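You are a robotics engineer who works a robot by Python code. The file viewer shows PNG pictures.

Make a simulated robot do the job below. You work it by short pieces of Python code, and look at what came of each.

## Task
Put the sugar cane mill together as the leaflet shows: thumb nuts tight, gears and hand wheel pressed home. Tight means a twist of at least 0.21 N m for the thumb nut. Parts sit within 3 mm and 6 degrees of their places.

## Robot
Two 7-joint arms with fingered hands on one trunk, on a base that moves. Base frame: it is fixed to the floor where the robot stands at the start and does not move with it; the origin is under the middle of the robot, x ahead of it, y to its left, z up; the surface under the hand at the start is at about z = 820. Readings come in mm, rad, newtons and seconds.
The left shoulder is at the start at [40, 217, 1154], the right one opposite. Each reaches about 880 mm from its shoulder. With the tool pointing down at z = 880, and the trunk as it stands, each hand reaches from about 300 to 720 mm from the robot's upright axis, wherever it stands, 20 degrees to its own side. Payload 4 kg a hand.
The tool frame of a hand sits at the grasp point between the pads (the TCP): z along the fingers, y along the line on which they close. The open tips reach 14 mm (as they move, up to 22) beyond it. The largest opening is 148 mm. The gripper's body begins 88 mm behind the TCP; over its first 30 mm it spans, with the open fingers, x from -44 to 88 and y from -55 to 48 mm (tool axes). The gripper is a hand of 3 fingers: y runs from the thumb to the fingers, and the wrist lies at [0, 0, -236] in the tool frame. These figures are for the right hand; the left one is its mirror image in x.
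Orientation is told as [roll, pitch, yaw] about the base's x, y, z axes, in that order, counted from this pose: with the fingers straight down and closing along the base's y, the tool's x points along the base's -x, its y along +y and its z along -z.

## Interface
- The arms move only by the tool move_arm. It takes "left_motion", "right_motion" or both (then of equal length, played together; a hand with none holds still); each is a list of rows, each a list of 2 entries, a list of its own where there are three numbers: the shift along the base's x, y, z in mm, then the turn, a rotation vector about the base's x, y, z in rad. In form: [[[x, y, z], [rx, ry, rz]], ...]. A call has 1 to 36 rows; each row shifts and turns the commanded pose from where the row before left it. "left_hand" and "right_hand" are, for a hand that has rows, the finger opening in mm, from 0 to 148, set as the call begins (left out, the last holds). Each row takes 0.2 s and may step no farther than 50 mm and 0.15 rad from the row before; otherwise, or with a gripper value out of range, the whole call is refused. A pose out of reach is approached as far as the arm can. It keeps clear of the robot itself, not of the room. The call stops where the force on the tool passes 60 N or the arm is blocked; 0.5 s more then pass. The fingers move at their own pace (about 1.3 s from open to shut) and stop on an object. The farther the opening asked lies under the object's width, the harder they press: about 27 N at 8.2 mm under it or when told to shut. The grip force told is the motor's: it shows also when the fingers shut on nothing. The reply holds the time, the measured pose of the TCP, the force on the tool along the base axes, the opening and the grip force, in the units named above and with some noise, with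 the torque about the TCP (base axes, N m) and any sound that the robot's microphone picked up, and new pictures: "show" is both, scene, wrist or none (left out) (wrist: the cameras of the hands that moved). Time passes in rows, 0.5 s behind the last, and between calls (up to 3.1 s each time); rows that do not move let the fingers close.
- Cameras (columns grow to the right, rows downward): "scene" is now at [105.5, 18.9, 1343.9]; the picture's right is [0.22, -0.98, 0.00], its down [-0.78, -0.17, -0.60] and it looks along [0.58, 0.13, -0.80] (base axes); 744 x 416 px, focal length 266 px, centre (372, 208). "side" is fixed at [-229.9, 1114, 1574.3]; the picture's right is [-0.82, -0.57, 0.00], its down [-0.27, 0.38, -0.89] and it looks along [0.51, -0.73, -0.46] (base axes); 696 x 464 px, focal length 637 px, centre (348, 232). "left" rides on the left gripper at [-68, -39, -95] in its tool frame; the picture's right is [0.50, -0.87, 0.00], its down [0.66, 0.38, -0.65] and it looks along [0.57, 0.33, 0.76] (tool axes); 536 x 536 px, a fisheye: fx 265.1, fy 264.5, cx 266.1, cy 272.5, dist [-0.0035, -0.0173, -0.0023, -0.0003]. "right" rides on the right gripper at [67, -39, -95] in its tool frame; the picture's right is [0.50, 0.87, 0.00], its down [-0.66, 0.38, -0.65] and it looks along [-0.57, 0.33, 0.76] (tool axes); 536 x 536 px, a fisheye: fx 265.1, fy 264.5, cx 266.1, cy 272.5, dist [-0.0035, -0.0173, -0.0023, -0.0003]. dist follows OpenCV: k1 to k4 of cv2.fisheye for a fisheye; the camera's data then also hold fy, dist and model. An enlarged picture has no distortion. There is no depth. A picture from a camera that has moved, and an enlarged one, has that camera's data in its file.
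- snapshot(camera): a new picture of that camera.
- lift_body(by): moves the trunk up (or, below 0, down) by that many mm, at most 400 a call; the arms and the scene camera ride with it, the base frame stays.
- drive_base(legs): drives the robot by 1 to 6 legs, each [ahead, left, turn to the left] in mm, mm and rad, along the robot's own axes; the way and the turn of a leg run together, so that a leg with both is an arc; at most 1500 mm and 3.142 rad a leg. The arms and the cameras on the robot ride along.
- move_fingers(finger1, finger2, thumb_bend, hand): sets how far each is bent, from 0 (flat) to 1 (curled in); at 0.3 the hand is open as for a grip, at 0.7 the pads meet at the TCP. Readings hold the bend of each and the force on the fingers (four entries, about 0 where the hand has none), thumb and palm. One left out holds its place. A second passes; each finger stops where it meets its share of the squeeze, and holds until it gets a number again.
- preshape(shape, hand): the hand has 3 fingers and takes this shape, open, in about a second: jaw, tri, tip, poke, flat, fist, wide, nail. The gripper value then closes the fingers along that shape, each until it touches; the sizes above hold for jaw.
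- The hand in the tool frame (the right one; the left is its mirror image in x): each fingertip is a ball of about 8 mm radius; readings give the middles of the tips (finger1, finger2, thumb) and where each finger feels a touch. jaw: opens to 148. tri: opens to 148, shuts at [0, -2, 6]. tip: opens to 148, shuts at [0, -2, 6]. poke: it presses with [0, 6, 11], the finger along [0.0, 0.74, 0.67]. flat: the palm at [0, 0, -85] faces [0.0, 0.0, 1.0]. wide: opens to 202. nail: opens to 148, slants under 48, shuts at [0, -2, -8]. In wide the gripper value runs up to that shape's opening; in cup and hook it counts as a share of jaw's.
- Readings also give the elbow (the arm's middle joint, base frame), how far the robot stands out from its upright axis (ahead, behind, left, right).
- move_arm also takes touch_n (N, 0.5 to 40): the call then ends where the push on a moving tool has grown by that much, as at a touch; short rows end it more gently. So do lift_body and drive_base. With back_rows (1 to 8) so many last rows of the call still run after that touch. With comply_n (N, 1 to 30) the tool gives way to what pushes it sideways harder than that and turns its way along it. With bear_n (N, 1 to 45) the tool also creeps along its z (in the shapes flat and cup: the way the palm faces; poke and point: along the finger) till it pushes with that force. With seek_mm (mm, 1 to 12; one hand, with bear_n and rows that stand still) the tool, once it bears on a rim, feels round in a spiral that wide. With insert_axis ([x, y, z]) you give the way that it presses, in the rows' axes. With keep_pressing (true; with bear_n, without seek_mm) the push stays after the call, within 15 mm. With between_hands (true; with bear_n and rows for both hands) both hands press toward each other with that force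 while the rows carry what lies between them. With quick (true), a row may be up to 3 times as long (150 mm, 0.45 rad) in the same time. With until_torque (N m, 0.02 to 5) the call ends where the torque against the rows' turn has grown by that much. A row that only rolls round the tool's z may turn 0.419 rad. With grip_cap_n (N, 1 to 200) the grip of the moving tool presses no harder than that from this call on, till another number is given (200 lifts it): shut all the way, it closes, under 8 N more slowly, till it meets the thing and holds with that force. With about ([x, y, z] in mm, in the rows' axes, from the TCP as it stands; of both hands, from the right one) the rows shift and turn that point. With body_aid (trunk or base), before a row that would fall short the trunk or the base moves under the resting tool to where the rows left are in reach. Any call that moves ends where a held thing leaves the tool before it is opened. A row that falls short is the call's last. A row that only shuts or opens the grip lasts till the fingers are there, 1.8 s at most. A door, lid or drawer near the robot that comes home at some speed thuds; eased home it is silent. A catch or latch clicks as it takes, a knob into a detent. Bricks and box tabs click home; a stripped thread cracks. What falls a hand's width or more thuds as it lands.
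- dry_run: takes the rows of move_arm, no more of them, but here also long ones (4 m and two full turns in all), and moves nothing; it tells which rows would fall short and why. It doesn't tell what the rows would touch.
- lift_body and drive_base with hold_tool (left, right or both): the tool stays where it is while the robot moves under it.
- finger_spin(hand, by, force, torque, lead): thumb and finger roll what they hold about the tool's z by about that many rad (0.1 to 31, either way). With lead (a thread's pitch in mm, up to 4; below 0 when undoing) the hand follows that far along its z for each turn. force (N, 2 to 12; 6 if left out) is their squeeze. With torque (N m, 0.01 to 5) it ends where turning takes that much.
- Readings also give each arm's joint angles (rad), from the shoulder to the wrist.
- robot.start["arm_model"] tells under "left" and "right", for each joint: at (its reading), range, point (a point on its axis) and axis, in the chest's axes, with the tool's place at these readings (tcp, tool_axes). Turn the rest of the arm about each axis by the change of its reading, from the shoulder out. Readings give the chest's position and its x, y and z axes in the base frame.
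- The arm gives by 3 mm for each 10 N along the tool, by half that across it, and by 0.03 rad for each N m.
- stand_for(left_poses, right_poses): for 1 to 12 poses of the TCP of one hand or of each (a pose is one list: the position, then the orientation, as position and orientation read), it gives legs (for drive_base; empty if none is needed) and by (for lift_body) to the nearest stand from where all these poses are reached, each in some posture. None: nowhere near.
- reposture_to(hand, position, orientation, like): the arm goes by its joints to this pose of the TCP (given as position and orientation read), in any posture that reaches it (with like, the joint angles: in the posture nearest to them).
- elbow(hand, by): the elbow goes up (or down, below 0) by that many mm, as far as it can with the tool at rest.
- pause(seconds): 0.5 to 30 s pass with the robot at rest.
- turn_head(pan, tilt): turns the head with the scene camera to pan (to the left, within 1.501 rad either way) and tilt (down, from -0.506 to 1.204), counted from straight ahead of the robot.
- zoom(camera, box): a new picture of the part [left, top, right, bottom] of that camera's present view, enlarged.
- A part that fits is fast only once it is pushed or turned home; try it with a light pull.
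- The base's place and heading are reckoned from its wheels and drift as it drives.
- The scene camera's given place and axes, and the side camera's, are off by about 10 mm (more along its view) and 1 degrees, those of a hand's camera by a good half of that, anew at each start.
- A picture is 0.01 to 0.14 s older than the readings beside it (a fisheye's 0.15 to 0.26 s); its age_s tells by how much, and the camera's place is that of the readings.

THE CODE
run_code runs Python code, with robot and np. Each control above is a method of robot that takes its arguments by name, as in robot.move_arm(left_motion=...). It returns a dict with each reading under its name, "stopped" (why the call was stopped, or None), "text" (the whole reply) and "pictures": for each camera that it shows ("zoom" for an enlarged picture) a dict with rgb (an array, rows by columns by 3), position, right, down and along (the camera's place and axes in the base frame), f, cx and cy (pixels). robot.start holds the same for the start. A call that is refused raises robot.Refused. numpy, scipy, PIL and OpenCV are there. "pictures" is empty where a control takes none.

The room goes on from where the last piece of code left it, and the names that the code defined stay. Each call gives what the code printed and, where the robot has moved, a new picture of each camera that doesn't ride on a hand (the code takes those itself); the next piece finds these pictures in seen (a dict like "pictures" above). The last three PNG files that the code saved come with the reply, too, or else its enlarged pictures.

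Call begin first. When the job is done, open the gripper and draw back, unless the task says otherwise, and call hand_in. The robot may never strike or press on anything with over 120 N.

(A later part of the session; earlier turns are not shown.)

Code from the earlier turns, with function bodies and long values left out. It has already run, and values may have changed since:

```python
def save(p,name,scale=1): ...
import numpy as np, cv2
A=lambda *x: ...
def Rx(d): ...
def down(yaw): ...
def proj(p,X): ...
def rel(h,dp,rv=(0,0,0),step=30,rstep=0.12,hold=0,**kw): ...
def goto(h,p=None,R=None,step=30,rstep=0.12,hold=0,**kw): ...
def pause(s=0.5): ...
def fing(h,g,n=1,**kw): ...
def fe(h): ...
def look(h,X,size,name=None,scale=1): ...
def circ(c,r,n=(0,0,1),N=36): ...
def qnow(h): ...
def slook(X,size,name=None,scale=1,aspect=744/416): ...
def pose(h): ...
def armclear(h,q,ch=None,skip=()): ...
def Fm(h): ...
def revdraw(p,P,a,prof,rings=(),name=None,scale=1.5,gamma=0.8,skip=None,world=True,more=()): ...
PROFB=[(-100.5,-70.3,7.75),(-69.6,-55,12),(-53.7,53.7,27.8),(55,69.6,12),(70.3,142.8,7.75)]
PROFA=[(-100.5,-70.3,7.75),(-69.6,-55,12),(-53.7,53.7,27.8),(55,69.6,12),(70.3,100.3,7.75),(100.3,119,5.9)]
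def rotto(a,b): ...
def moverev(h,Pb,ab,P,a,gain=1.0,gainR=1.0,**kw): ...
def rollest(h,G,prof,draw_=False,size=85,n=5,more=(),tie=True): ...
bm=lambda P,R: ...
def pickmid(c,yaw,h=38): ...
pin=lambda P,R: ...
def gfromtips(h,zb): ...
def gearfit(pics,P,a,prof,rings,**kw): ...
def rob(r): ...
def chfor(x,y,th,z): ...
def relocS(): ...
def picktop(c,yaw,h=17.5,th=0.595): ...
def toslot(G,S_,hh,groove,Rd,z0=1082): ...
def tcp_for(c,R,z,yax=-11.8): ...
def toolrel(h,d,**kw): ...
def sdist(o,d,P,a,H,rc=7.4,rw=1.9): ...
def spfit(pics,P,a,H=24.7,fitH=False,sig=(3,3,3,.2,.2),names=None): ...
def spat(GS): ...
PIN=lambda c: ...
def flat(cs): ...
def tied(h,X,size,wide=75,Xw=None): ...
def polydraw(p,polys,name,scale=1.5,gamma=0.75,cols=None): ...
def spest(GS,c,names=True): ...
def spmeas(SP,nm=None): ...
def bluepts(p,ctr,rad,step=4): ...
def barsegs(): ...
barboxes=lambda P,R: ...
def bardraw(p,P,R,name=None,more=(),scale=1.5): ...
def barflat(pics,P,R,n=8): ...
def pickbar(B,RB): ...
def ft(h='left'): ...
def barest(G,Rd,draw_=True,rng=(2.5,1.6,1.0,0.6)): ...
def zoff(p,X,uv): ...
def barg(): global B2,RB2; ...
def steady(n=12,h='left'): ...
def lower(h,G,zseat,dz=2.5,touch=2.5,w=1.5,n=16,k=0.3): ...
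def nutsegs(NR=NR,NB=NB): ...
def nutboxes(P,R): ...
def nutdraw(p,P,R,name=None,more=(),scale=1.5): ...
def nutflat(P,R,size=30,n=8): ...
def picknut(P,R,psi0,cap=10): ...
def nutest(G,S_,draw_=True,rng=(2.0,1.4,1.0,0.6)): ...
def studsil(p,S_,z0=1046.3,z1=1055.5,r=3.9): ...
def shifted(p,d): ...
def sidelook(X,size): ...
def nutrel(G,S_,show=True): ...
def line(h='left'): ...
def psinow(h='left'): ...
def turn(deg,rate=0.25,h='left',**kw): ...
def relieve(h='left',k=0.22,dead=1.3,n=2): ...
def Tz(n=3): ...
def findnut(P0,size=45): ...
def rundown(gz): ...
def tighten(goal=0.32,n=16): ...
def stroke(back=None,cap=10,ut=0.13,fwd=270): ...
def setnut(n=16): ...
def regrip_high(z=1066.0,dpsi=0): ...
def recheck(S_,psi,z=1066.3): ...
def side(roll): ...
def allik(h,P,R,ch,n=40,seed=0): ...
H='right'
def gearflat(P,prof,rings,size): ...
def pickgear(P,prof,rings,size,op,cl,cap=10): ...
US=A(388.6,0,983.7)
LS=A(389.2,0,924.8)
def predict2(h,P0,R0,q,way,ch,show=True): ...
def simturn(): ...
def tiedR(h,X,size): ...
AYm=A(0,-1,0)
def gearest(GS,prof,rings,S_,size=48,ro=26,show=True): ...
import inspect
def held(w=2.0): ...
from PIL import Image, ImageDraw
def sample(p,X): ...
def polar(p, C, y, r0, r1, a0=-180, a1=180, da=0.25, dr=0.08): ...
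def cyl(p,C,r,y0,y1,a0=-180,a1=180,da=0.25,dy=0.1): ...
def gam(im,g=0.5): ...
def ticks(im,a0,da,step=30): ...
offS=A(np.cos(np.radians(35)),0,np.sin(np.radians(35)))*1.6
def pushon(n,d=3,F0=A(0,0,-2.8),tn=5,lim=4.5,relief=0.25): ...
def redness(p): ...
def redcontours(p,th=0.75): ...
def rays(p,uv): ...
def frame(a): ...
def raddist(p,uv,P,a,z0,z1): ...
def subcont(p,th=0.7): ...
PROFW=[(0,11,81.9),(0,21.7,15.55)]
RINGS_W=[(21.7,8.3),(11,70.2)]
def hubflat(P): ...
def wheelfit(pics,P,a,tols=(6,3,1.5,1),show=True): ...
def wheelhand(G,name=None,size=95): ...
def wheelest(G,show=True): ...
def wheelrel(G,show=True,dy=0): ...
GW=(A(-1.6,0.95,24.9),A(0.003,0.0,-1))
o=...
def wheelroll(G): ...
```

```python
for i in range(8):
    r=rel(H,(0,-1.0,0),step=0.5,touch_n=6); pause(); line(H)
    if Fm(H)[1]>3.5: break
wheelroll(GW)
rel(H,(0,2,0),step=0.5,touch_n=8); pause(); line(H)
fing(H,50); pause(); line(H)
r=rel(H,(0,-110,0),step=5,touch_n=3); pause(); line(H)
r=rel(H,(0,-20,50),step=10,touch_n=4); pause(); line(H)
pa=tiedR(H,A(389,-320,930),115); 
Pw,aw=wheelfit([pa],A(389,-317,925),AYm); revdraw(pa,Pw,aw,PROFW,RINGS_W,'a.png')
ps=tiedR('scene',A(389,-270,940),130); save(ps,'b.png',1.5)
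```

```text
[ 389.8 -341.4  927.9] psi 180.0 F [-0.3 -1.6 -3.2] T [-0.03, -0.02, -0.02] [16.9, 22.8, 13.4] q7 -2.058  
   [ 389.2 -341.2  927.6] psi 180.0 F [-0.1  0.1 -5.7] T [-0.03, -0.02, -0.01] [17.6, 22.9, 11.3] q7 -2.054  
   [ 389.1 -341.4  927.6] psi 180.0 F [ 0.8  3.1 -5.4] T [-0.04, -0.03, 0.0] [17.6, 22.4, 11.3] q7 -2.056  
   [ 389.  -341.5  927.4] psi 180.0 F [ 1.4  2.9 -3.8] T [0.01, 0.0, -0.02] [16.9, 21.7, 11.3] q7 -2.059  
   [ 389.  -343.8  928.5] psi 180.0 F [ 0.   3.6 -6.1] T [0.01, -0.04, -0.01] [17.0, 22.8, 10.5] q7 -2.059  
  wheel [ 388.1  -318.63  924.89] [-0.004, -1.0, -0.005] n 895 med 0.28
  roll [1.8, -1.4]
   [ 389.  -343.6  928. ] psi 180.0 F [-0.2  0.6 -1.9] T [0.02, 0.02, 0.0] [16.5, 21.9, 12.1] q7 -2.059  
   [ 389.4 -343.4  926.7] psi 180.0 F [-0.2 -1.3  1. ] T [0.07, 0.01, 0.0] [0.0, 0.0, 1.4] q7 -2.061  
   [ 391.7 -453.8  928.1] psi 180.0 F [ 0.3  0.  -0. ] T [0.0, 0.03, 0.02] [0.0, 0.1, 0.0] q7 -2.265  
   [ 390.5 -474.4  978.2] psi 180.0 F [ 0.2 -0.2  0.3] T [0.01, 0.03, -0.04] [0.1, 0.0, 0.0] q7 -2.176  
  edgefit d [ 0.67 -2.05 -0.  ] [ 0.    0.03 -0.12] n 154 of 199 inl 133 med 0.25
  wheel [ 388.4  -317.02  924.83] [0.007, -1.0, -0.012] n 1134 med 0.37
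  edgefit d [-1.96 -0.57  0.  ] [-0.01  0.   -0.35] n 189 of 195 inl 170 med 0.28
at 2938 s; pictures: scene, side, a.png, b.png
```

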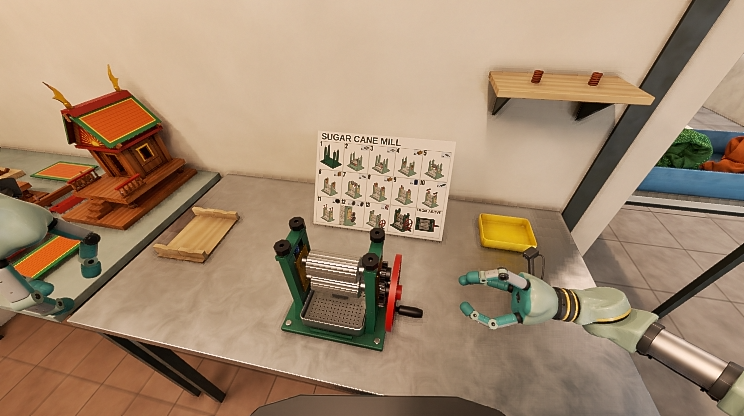

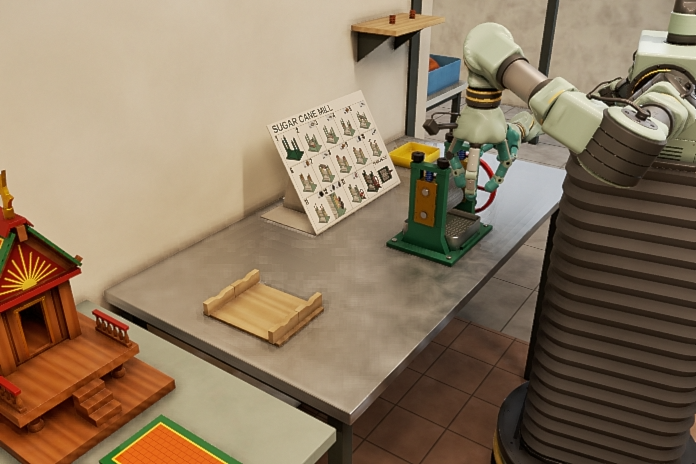

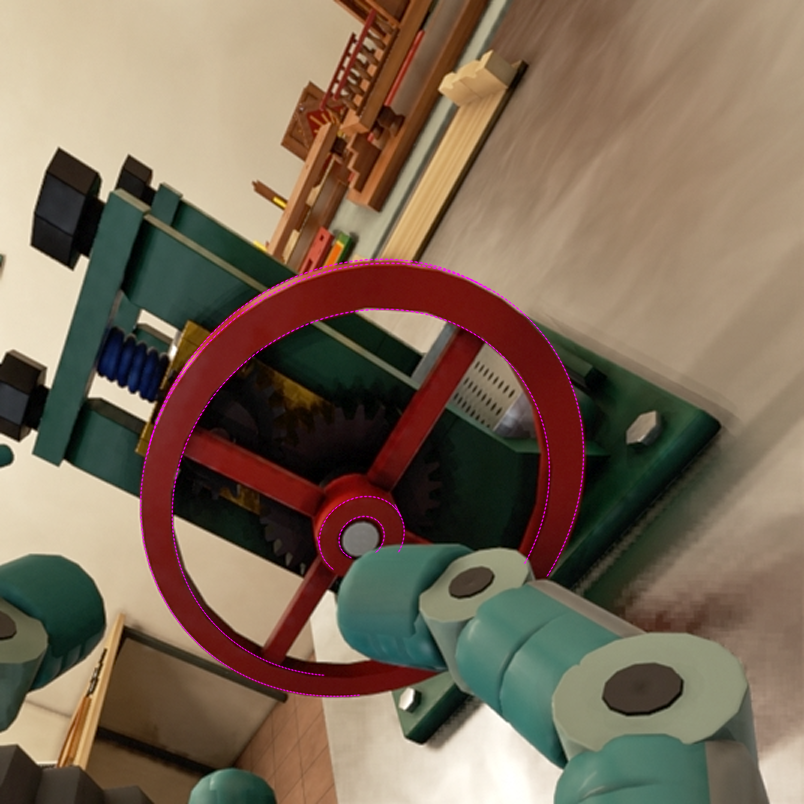

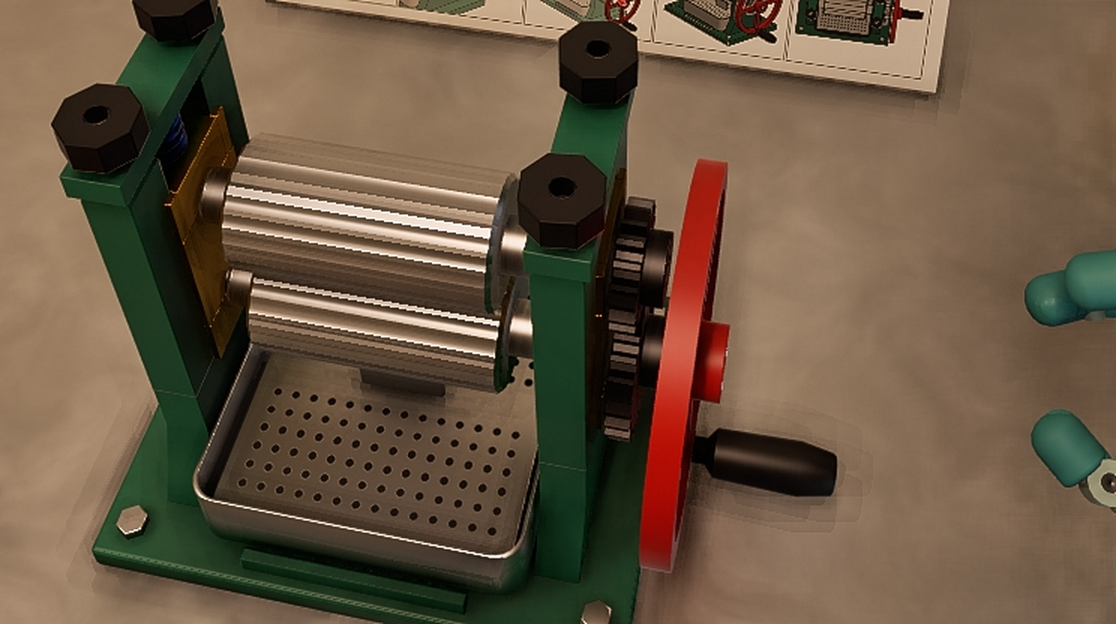

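```python
ps=slook(A(389,-330,930),70,'a.png',1.5)
p1=tiedR('scene',A(389,-315,930),38)
more=[circ(A(LS[0],y,LS[2])+offS,r,AYm) for y,r in ((-339.5,6.6),(-338.7,15.55),(-314.4,14.75),(-295.8,37),(-305.8,37),(-317,82),(-328,82))]+[circ(A(US[0],y,US[2])+offS,r,AYm) for y,r in ((-295.8,26),(-305.8,26),(-314.4,14.9))]
revdraw(p1,A(LS[0],-317,LS[2])+offS,AYm,[],[],'b.png',more=more)
ph=look(H,A(389,-335,925),30,'c.png',1.5)
```

```text
edgefit d [-1.95 -0.57  0.  ] [-0.01  0.   -0.36] n 188 of 195 inl 168 med 0.27
Traceback (most recent call last):
  File "code286", line 4, in <module>
    revdraw(p1,A(LS[0],-317,LS[2])+offS,AYm,[],[],'b.png',more=more)
    ~~~~~~~^^^^^^^^^^^^^^^^^^^^^^^^^^^^^^^^^^^^^^^^^^^^^^^^^^^^^^^^^
ValueError: operands could not be broadcast together with shapes (0,) (3,)
at 2938 s; pictures: a.png
```

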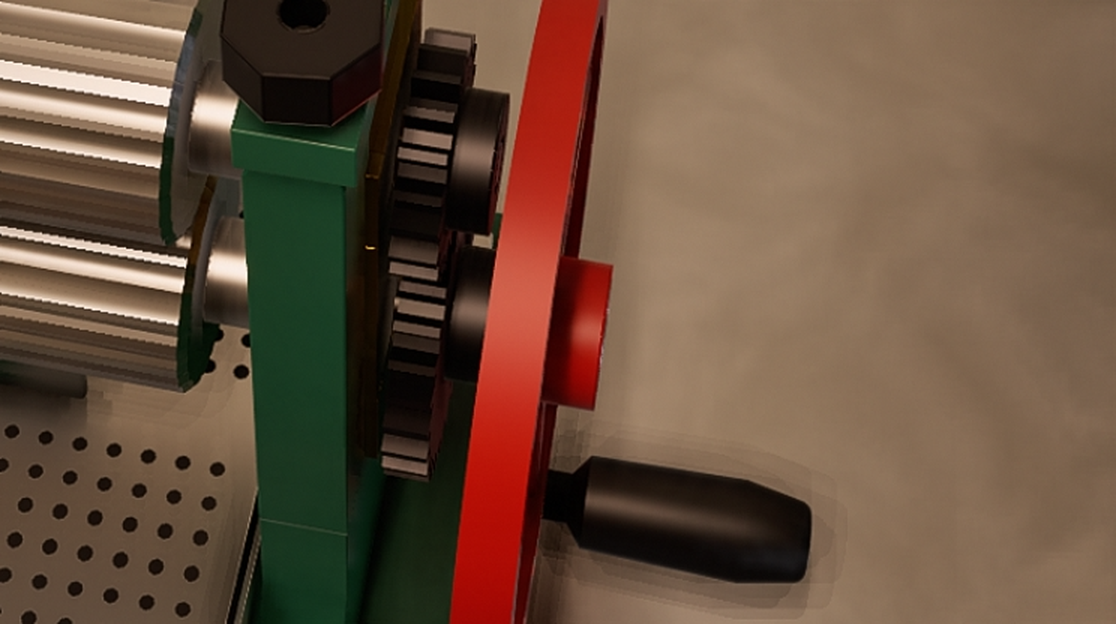

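```python
def overlay(p,curves,name,scale=1.5,g=0.75):
    I=Image.fromarray(gam(np.asarray(p['rgb']),g)); I=I.resize((int(I.width*scale),int(I.height*scale)),Image.LANCZOS); d=ImageDraw.Draw(I)
    for c in curves:
        uv=(np.array(proj(p,np.array(c)))+0.5)*scale
        for u,v in uv: d.ellipse([u-0.7,v-0.7,u+0.7,v+0.7],fill=(0,255,255))
    I.save(name)
overlay(p1,more,'a.png')
p2=tiedR('scene',A(389,-196,955),75); save(p2,'b.png',1.5)
ph=look(H,A(389,-335,925),30,'c.png',1.5)
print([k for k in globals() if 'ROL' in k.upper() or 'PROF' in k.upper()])
```

```text
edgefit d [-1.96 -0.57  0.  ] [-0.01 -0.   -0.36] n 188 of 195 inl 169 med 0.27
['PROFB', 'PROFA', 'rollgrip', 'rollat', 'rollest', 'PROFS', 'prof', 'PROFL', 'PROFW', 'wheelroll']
at 2938 s; pictures: a.png, b.png, c.png
```

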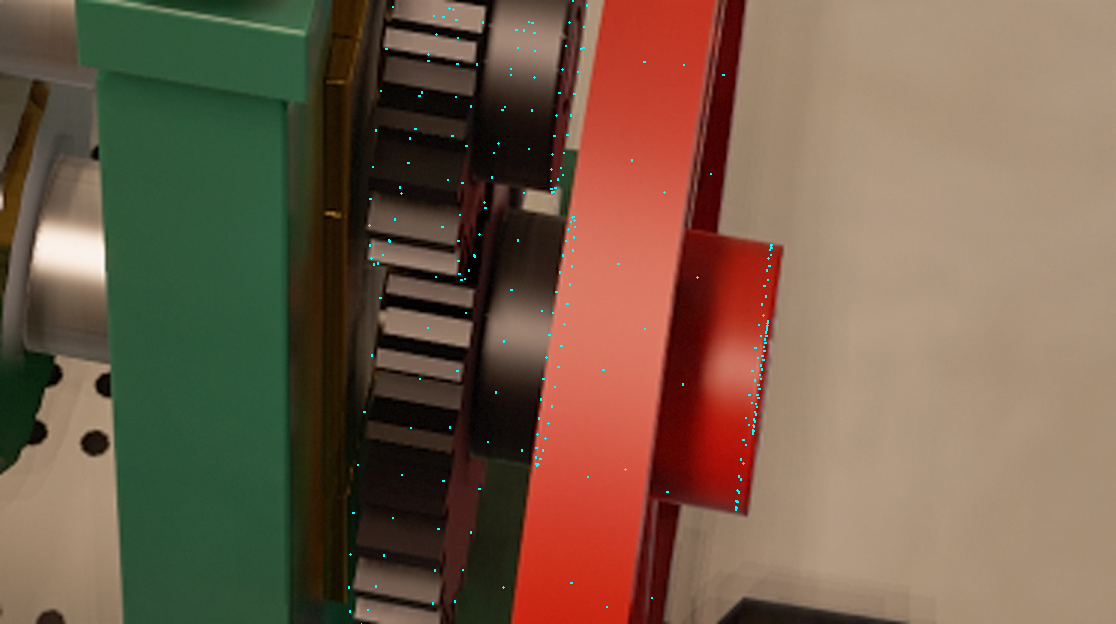

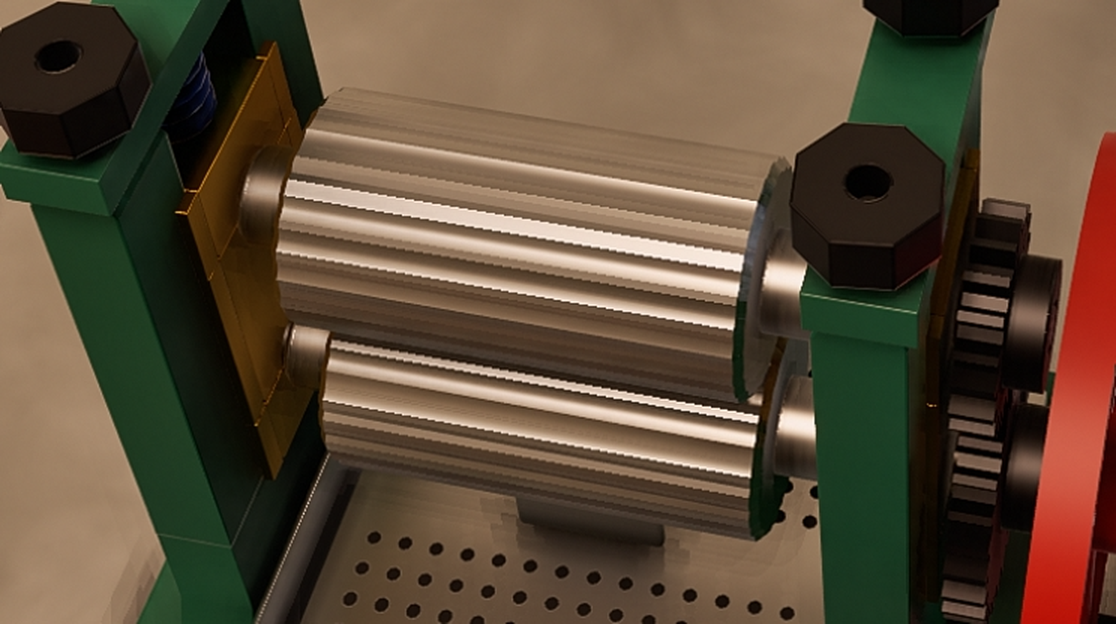

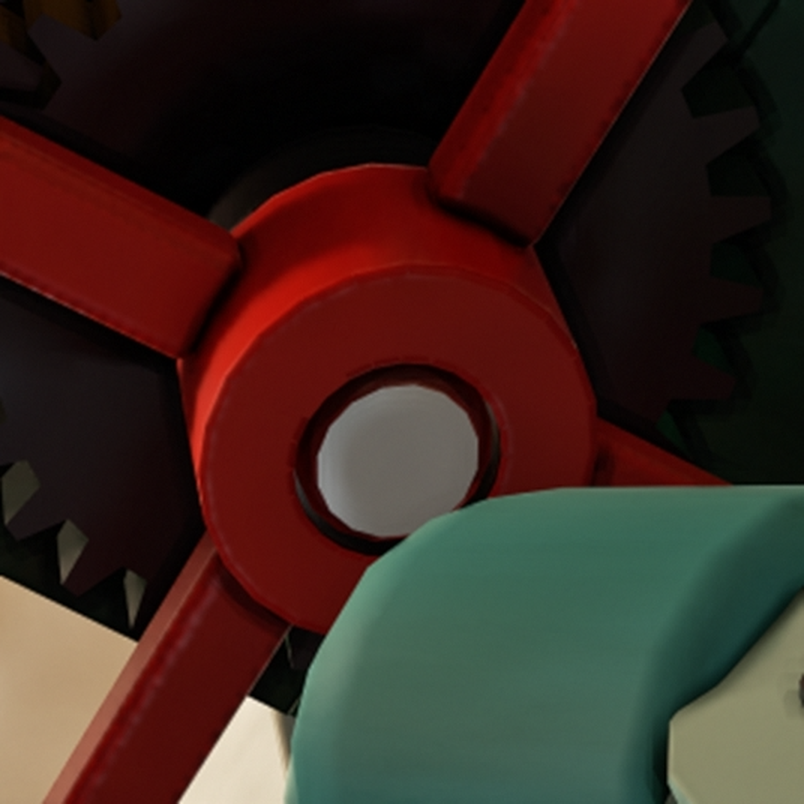

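```python
print(PROFA,PROFB)
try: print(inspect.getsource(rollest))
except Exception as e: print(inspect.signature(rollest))
p2=tiedR('scene',A(389,-196,955),62)
def ends(p,C,r,angs=(-70,-55,-40,-25)):
    im=cyl(p,C+offS,r,-115,-280,a0=-85,a1=-5,da=0.25,dy=0.1)
    return im
imU=np.transpose(ends(p2,US,29),(1,0,2)); imL=np.transpose(ends(p2,LS,29),(1,0,2))
I=Image.fromarray(gam(np.vstack([imU,imL]),0.7)); d=ImageDraw.Draw(I)
for y in range(-120,-280,-2):
    x=(-115-y)/0.1
    for yy in (0,320): d.line([(x,yy),(x,yy+(16 if y%10==0 else 7))],fill=(0,255,255))
    if y%10==0: d.text((x+2,18),str(y),fill=(0,255,255))
I.save('a.png')
```

```text
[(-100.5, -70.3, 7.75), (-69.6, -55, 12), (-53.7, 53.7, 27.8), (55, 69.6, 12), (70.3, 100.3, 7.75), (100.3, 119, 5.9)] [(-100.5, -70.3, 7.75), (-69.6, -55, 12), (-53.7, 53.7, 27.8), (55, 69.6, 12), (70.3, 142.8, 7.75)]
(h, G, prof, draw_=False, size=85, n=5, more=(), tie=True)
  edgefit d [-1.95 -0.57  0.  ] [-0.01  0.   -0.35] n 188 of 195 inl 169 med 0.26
at 2938 s; pictures: a.png
```

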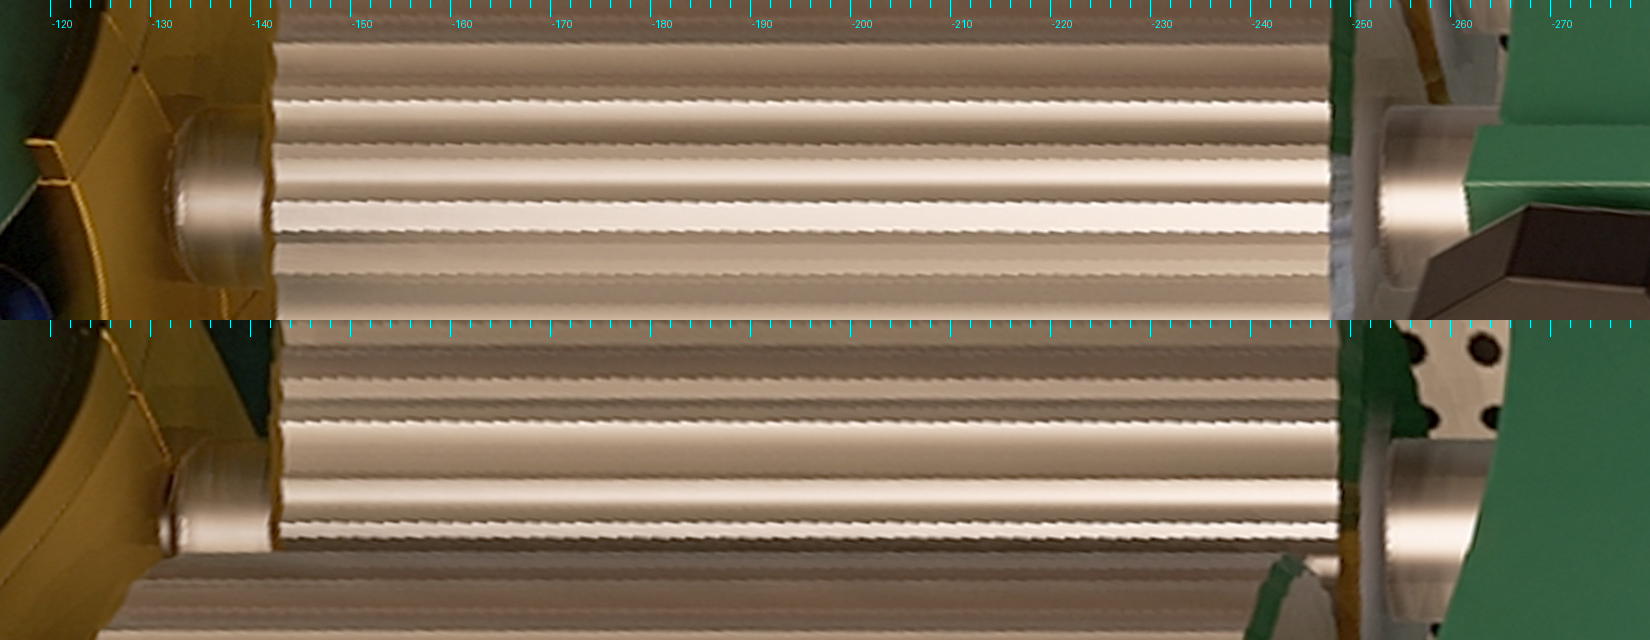

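```python
fing(H,110); fing('left',100)
r=goto(H,A(370,-560,1060),Rx(60)@down(180),step=15,rstep=0.06,touch_n=8); pause(2); line(H); print(armclear(H,qnow(H))[:2]); line('left')
p1=tiedR('scene',A(389,-215,965),150); save(p1,'a.png',1.5)
p2=slook(A(389,-196,1050),75,'b.png',1.5)
p3=sidelook(A(389,-150,950),170); save(p3,'c.png',1.5)
```

```text
[ 369.6 -558.3 1058.2] psi -180.0 F [-0. -0. -0.] T [0.02, -0.03, 0.02] [0.0, 0.1, 0.1] q7 -1.564  
[(256, 'palm', 'table'), (281, 'wrist', 'table')]
   [ 182.2  118.  1125.7] psi 76.0 F [ 0. -0. -0.] T [0.03, -0.01, 0.03] [0.0, 0.0, 0.1] q7 -0.642  
  edgefit d [-1.9  -0.45  0.  ] [ 0.01  0.01 -0.32] n 186 of 195 inl 165 med 0.27
at 2947 s; pictures: scene, side, a.png, b.png, c.png
```

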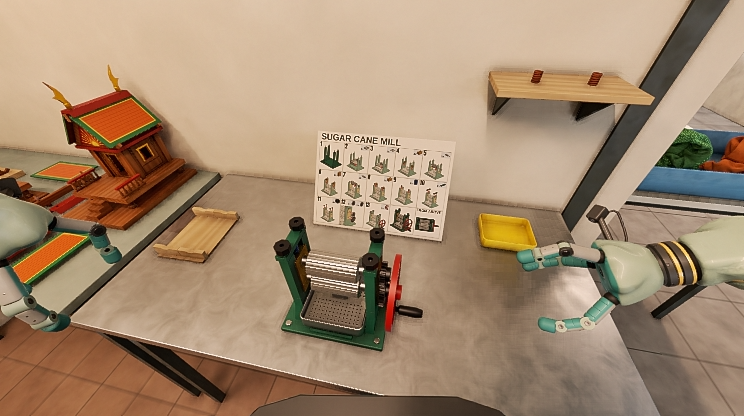

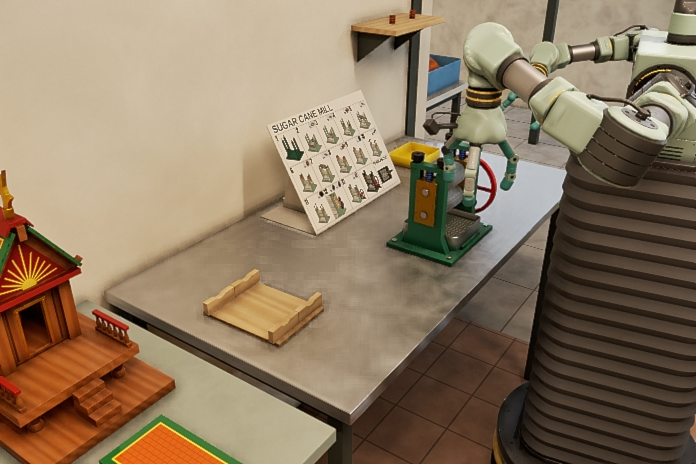

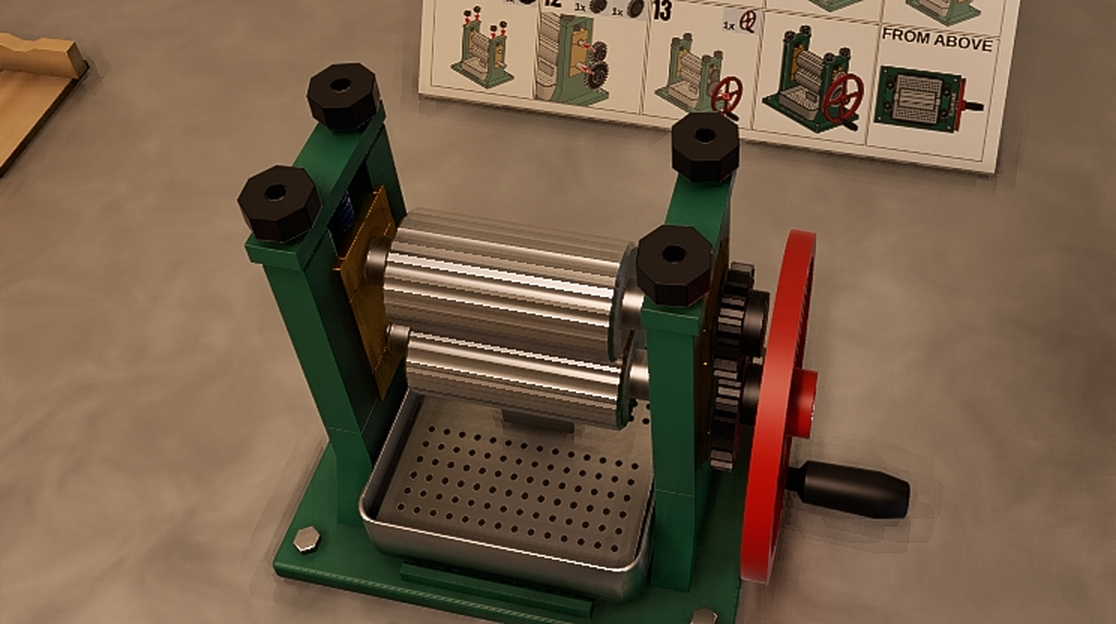

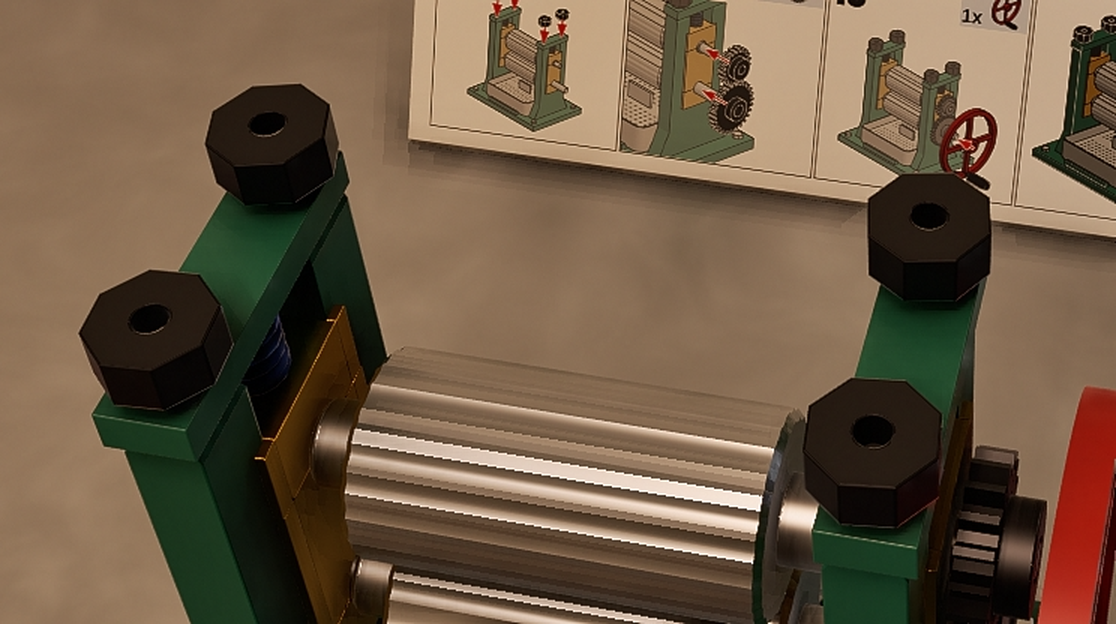

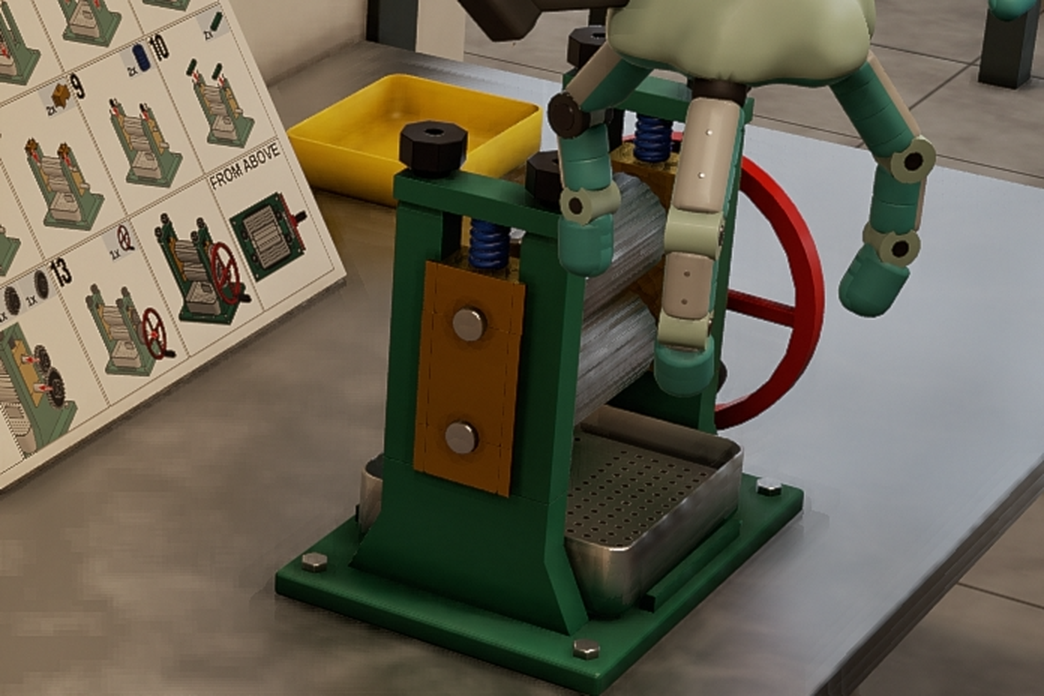

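Request:
hand_in()

```text
Handed in.
```

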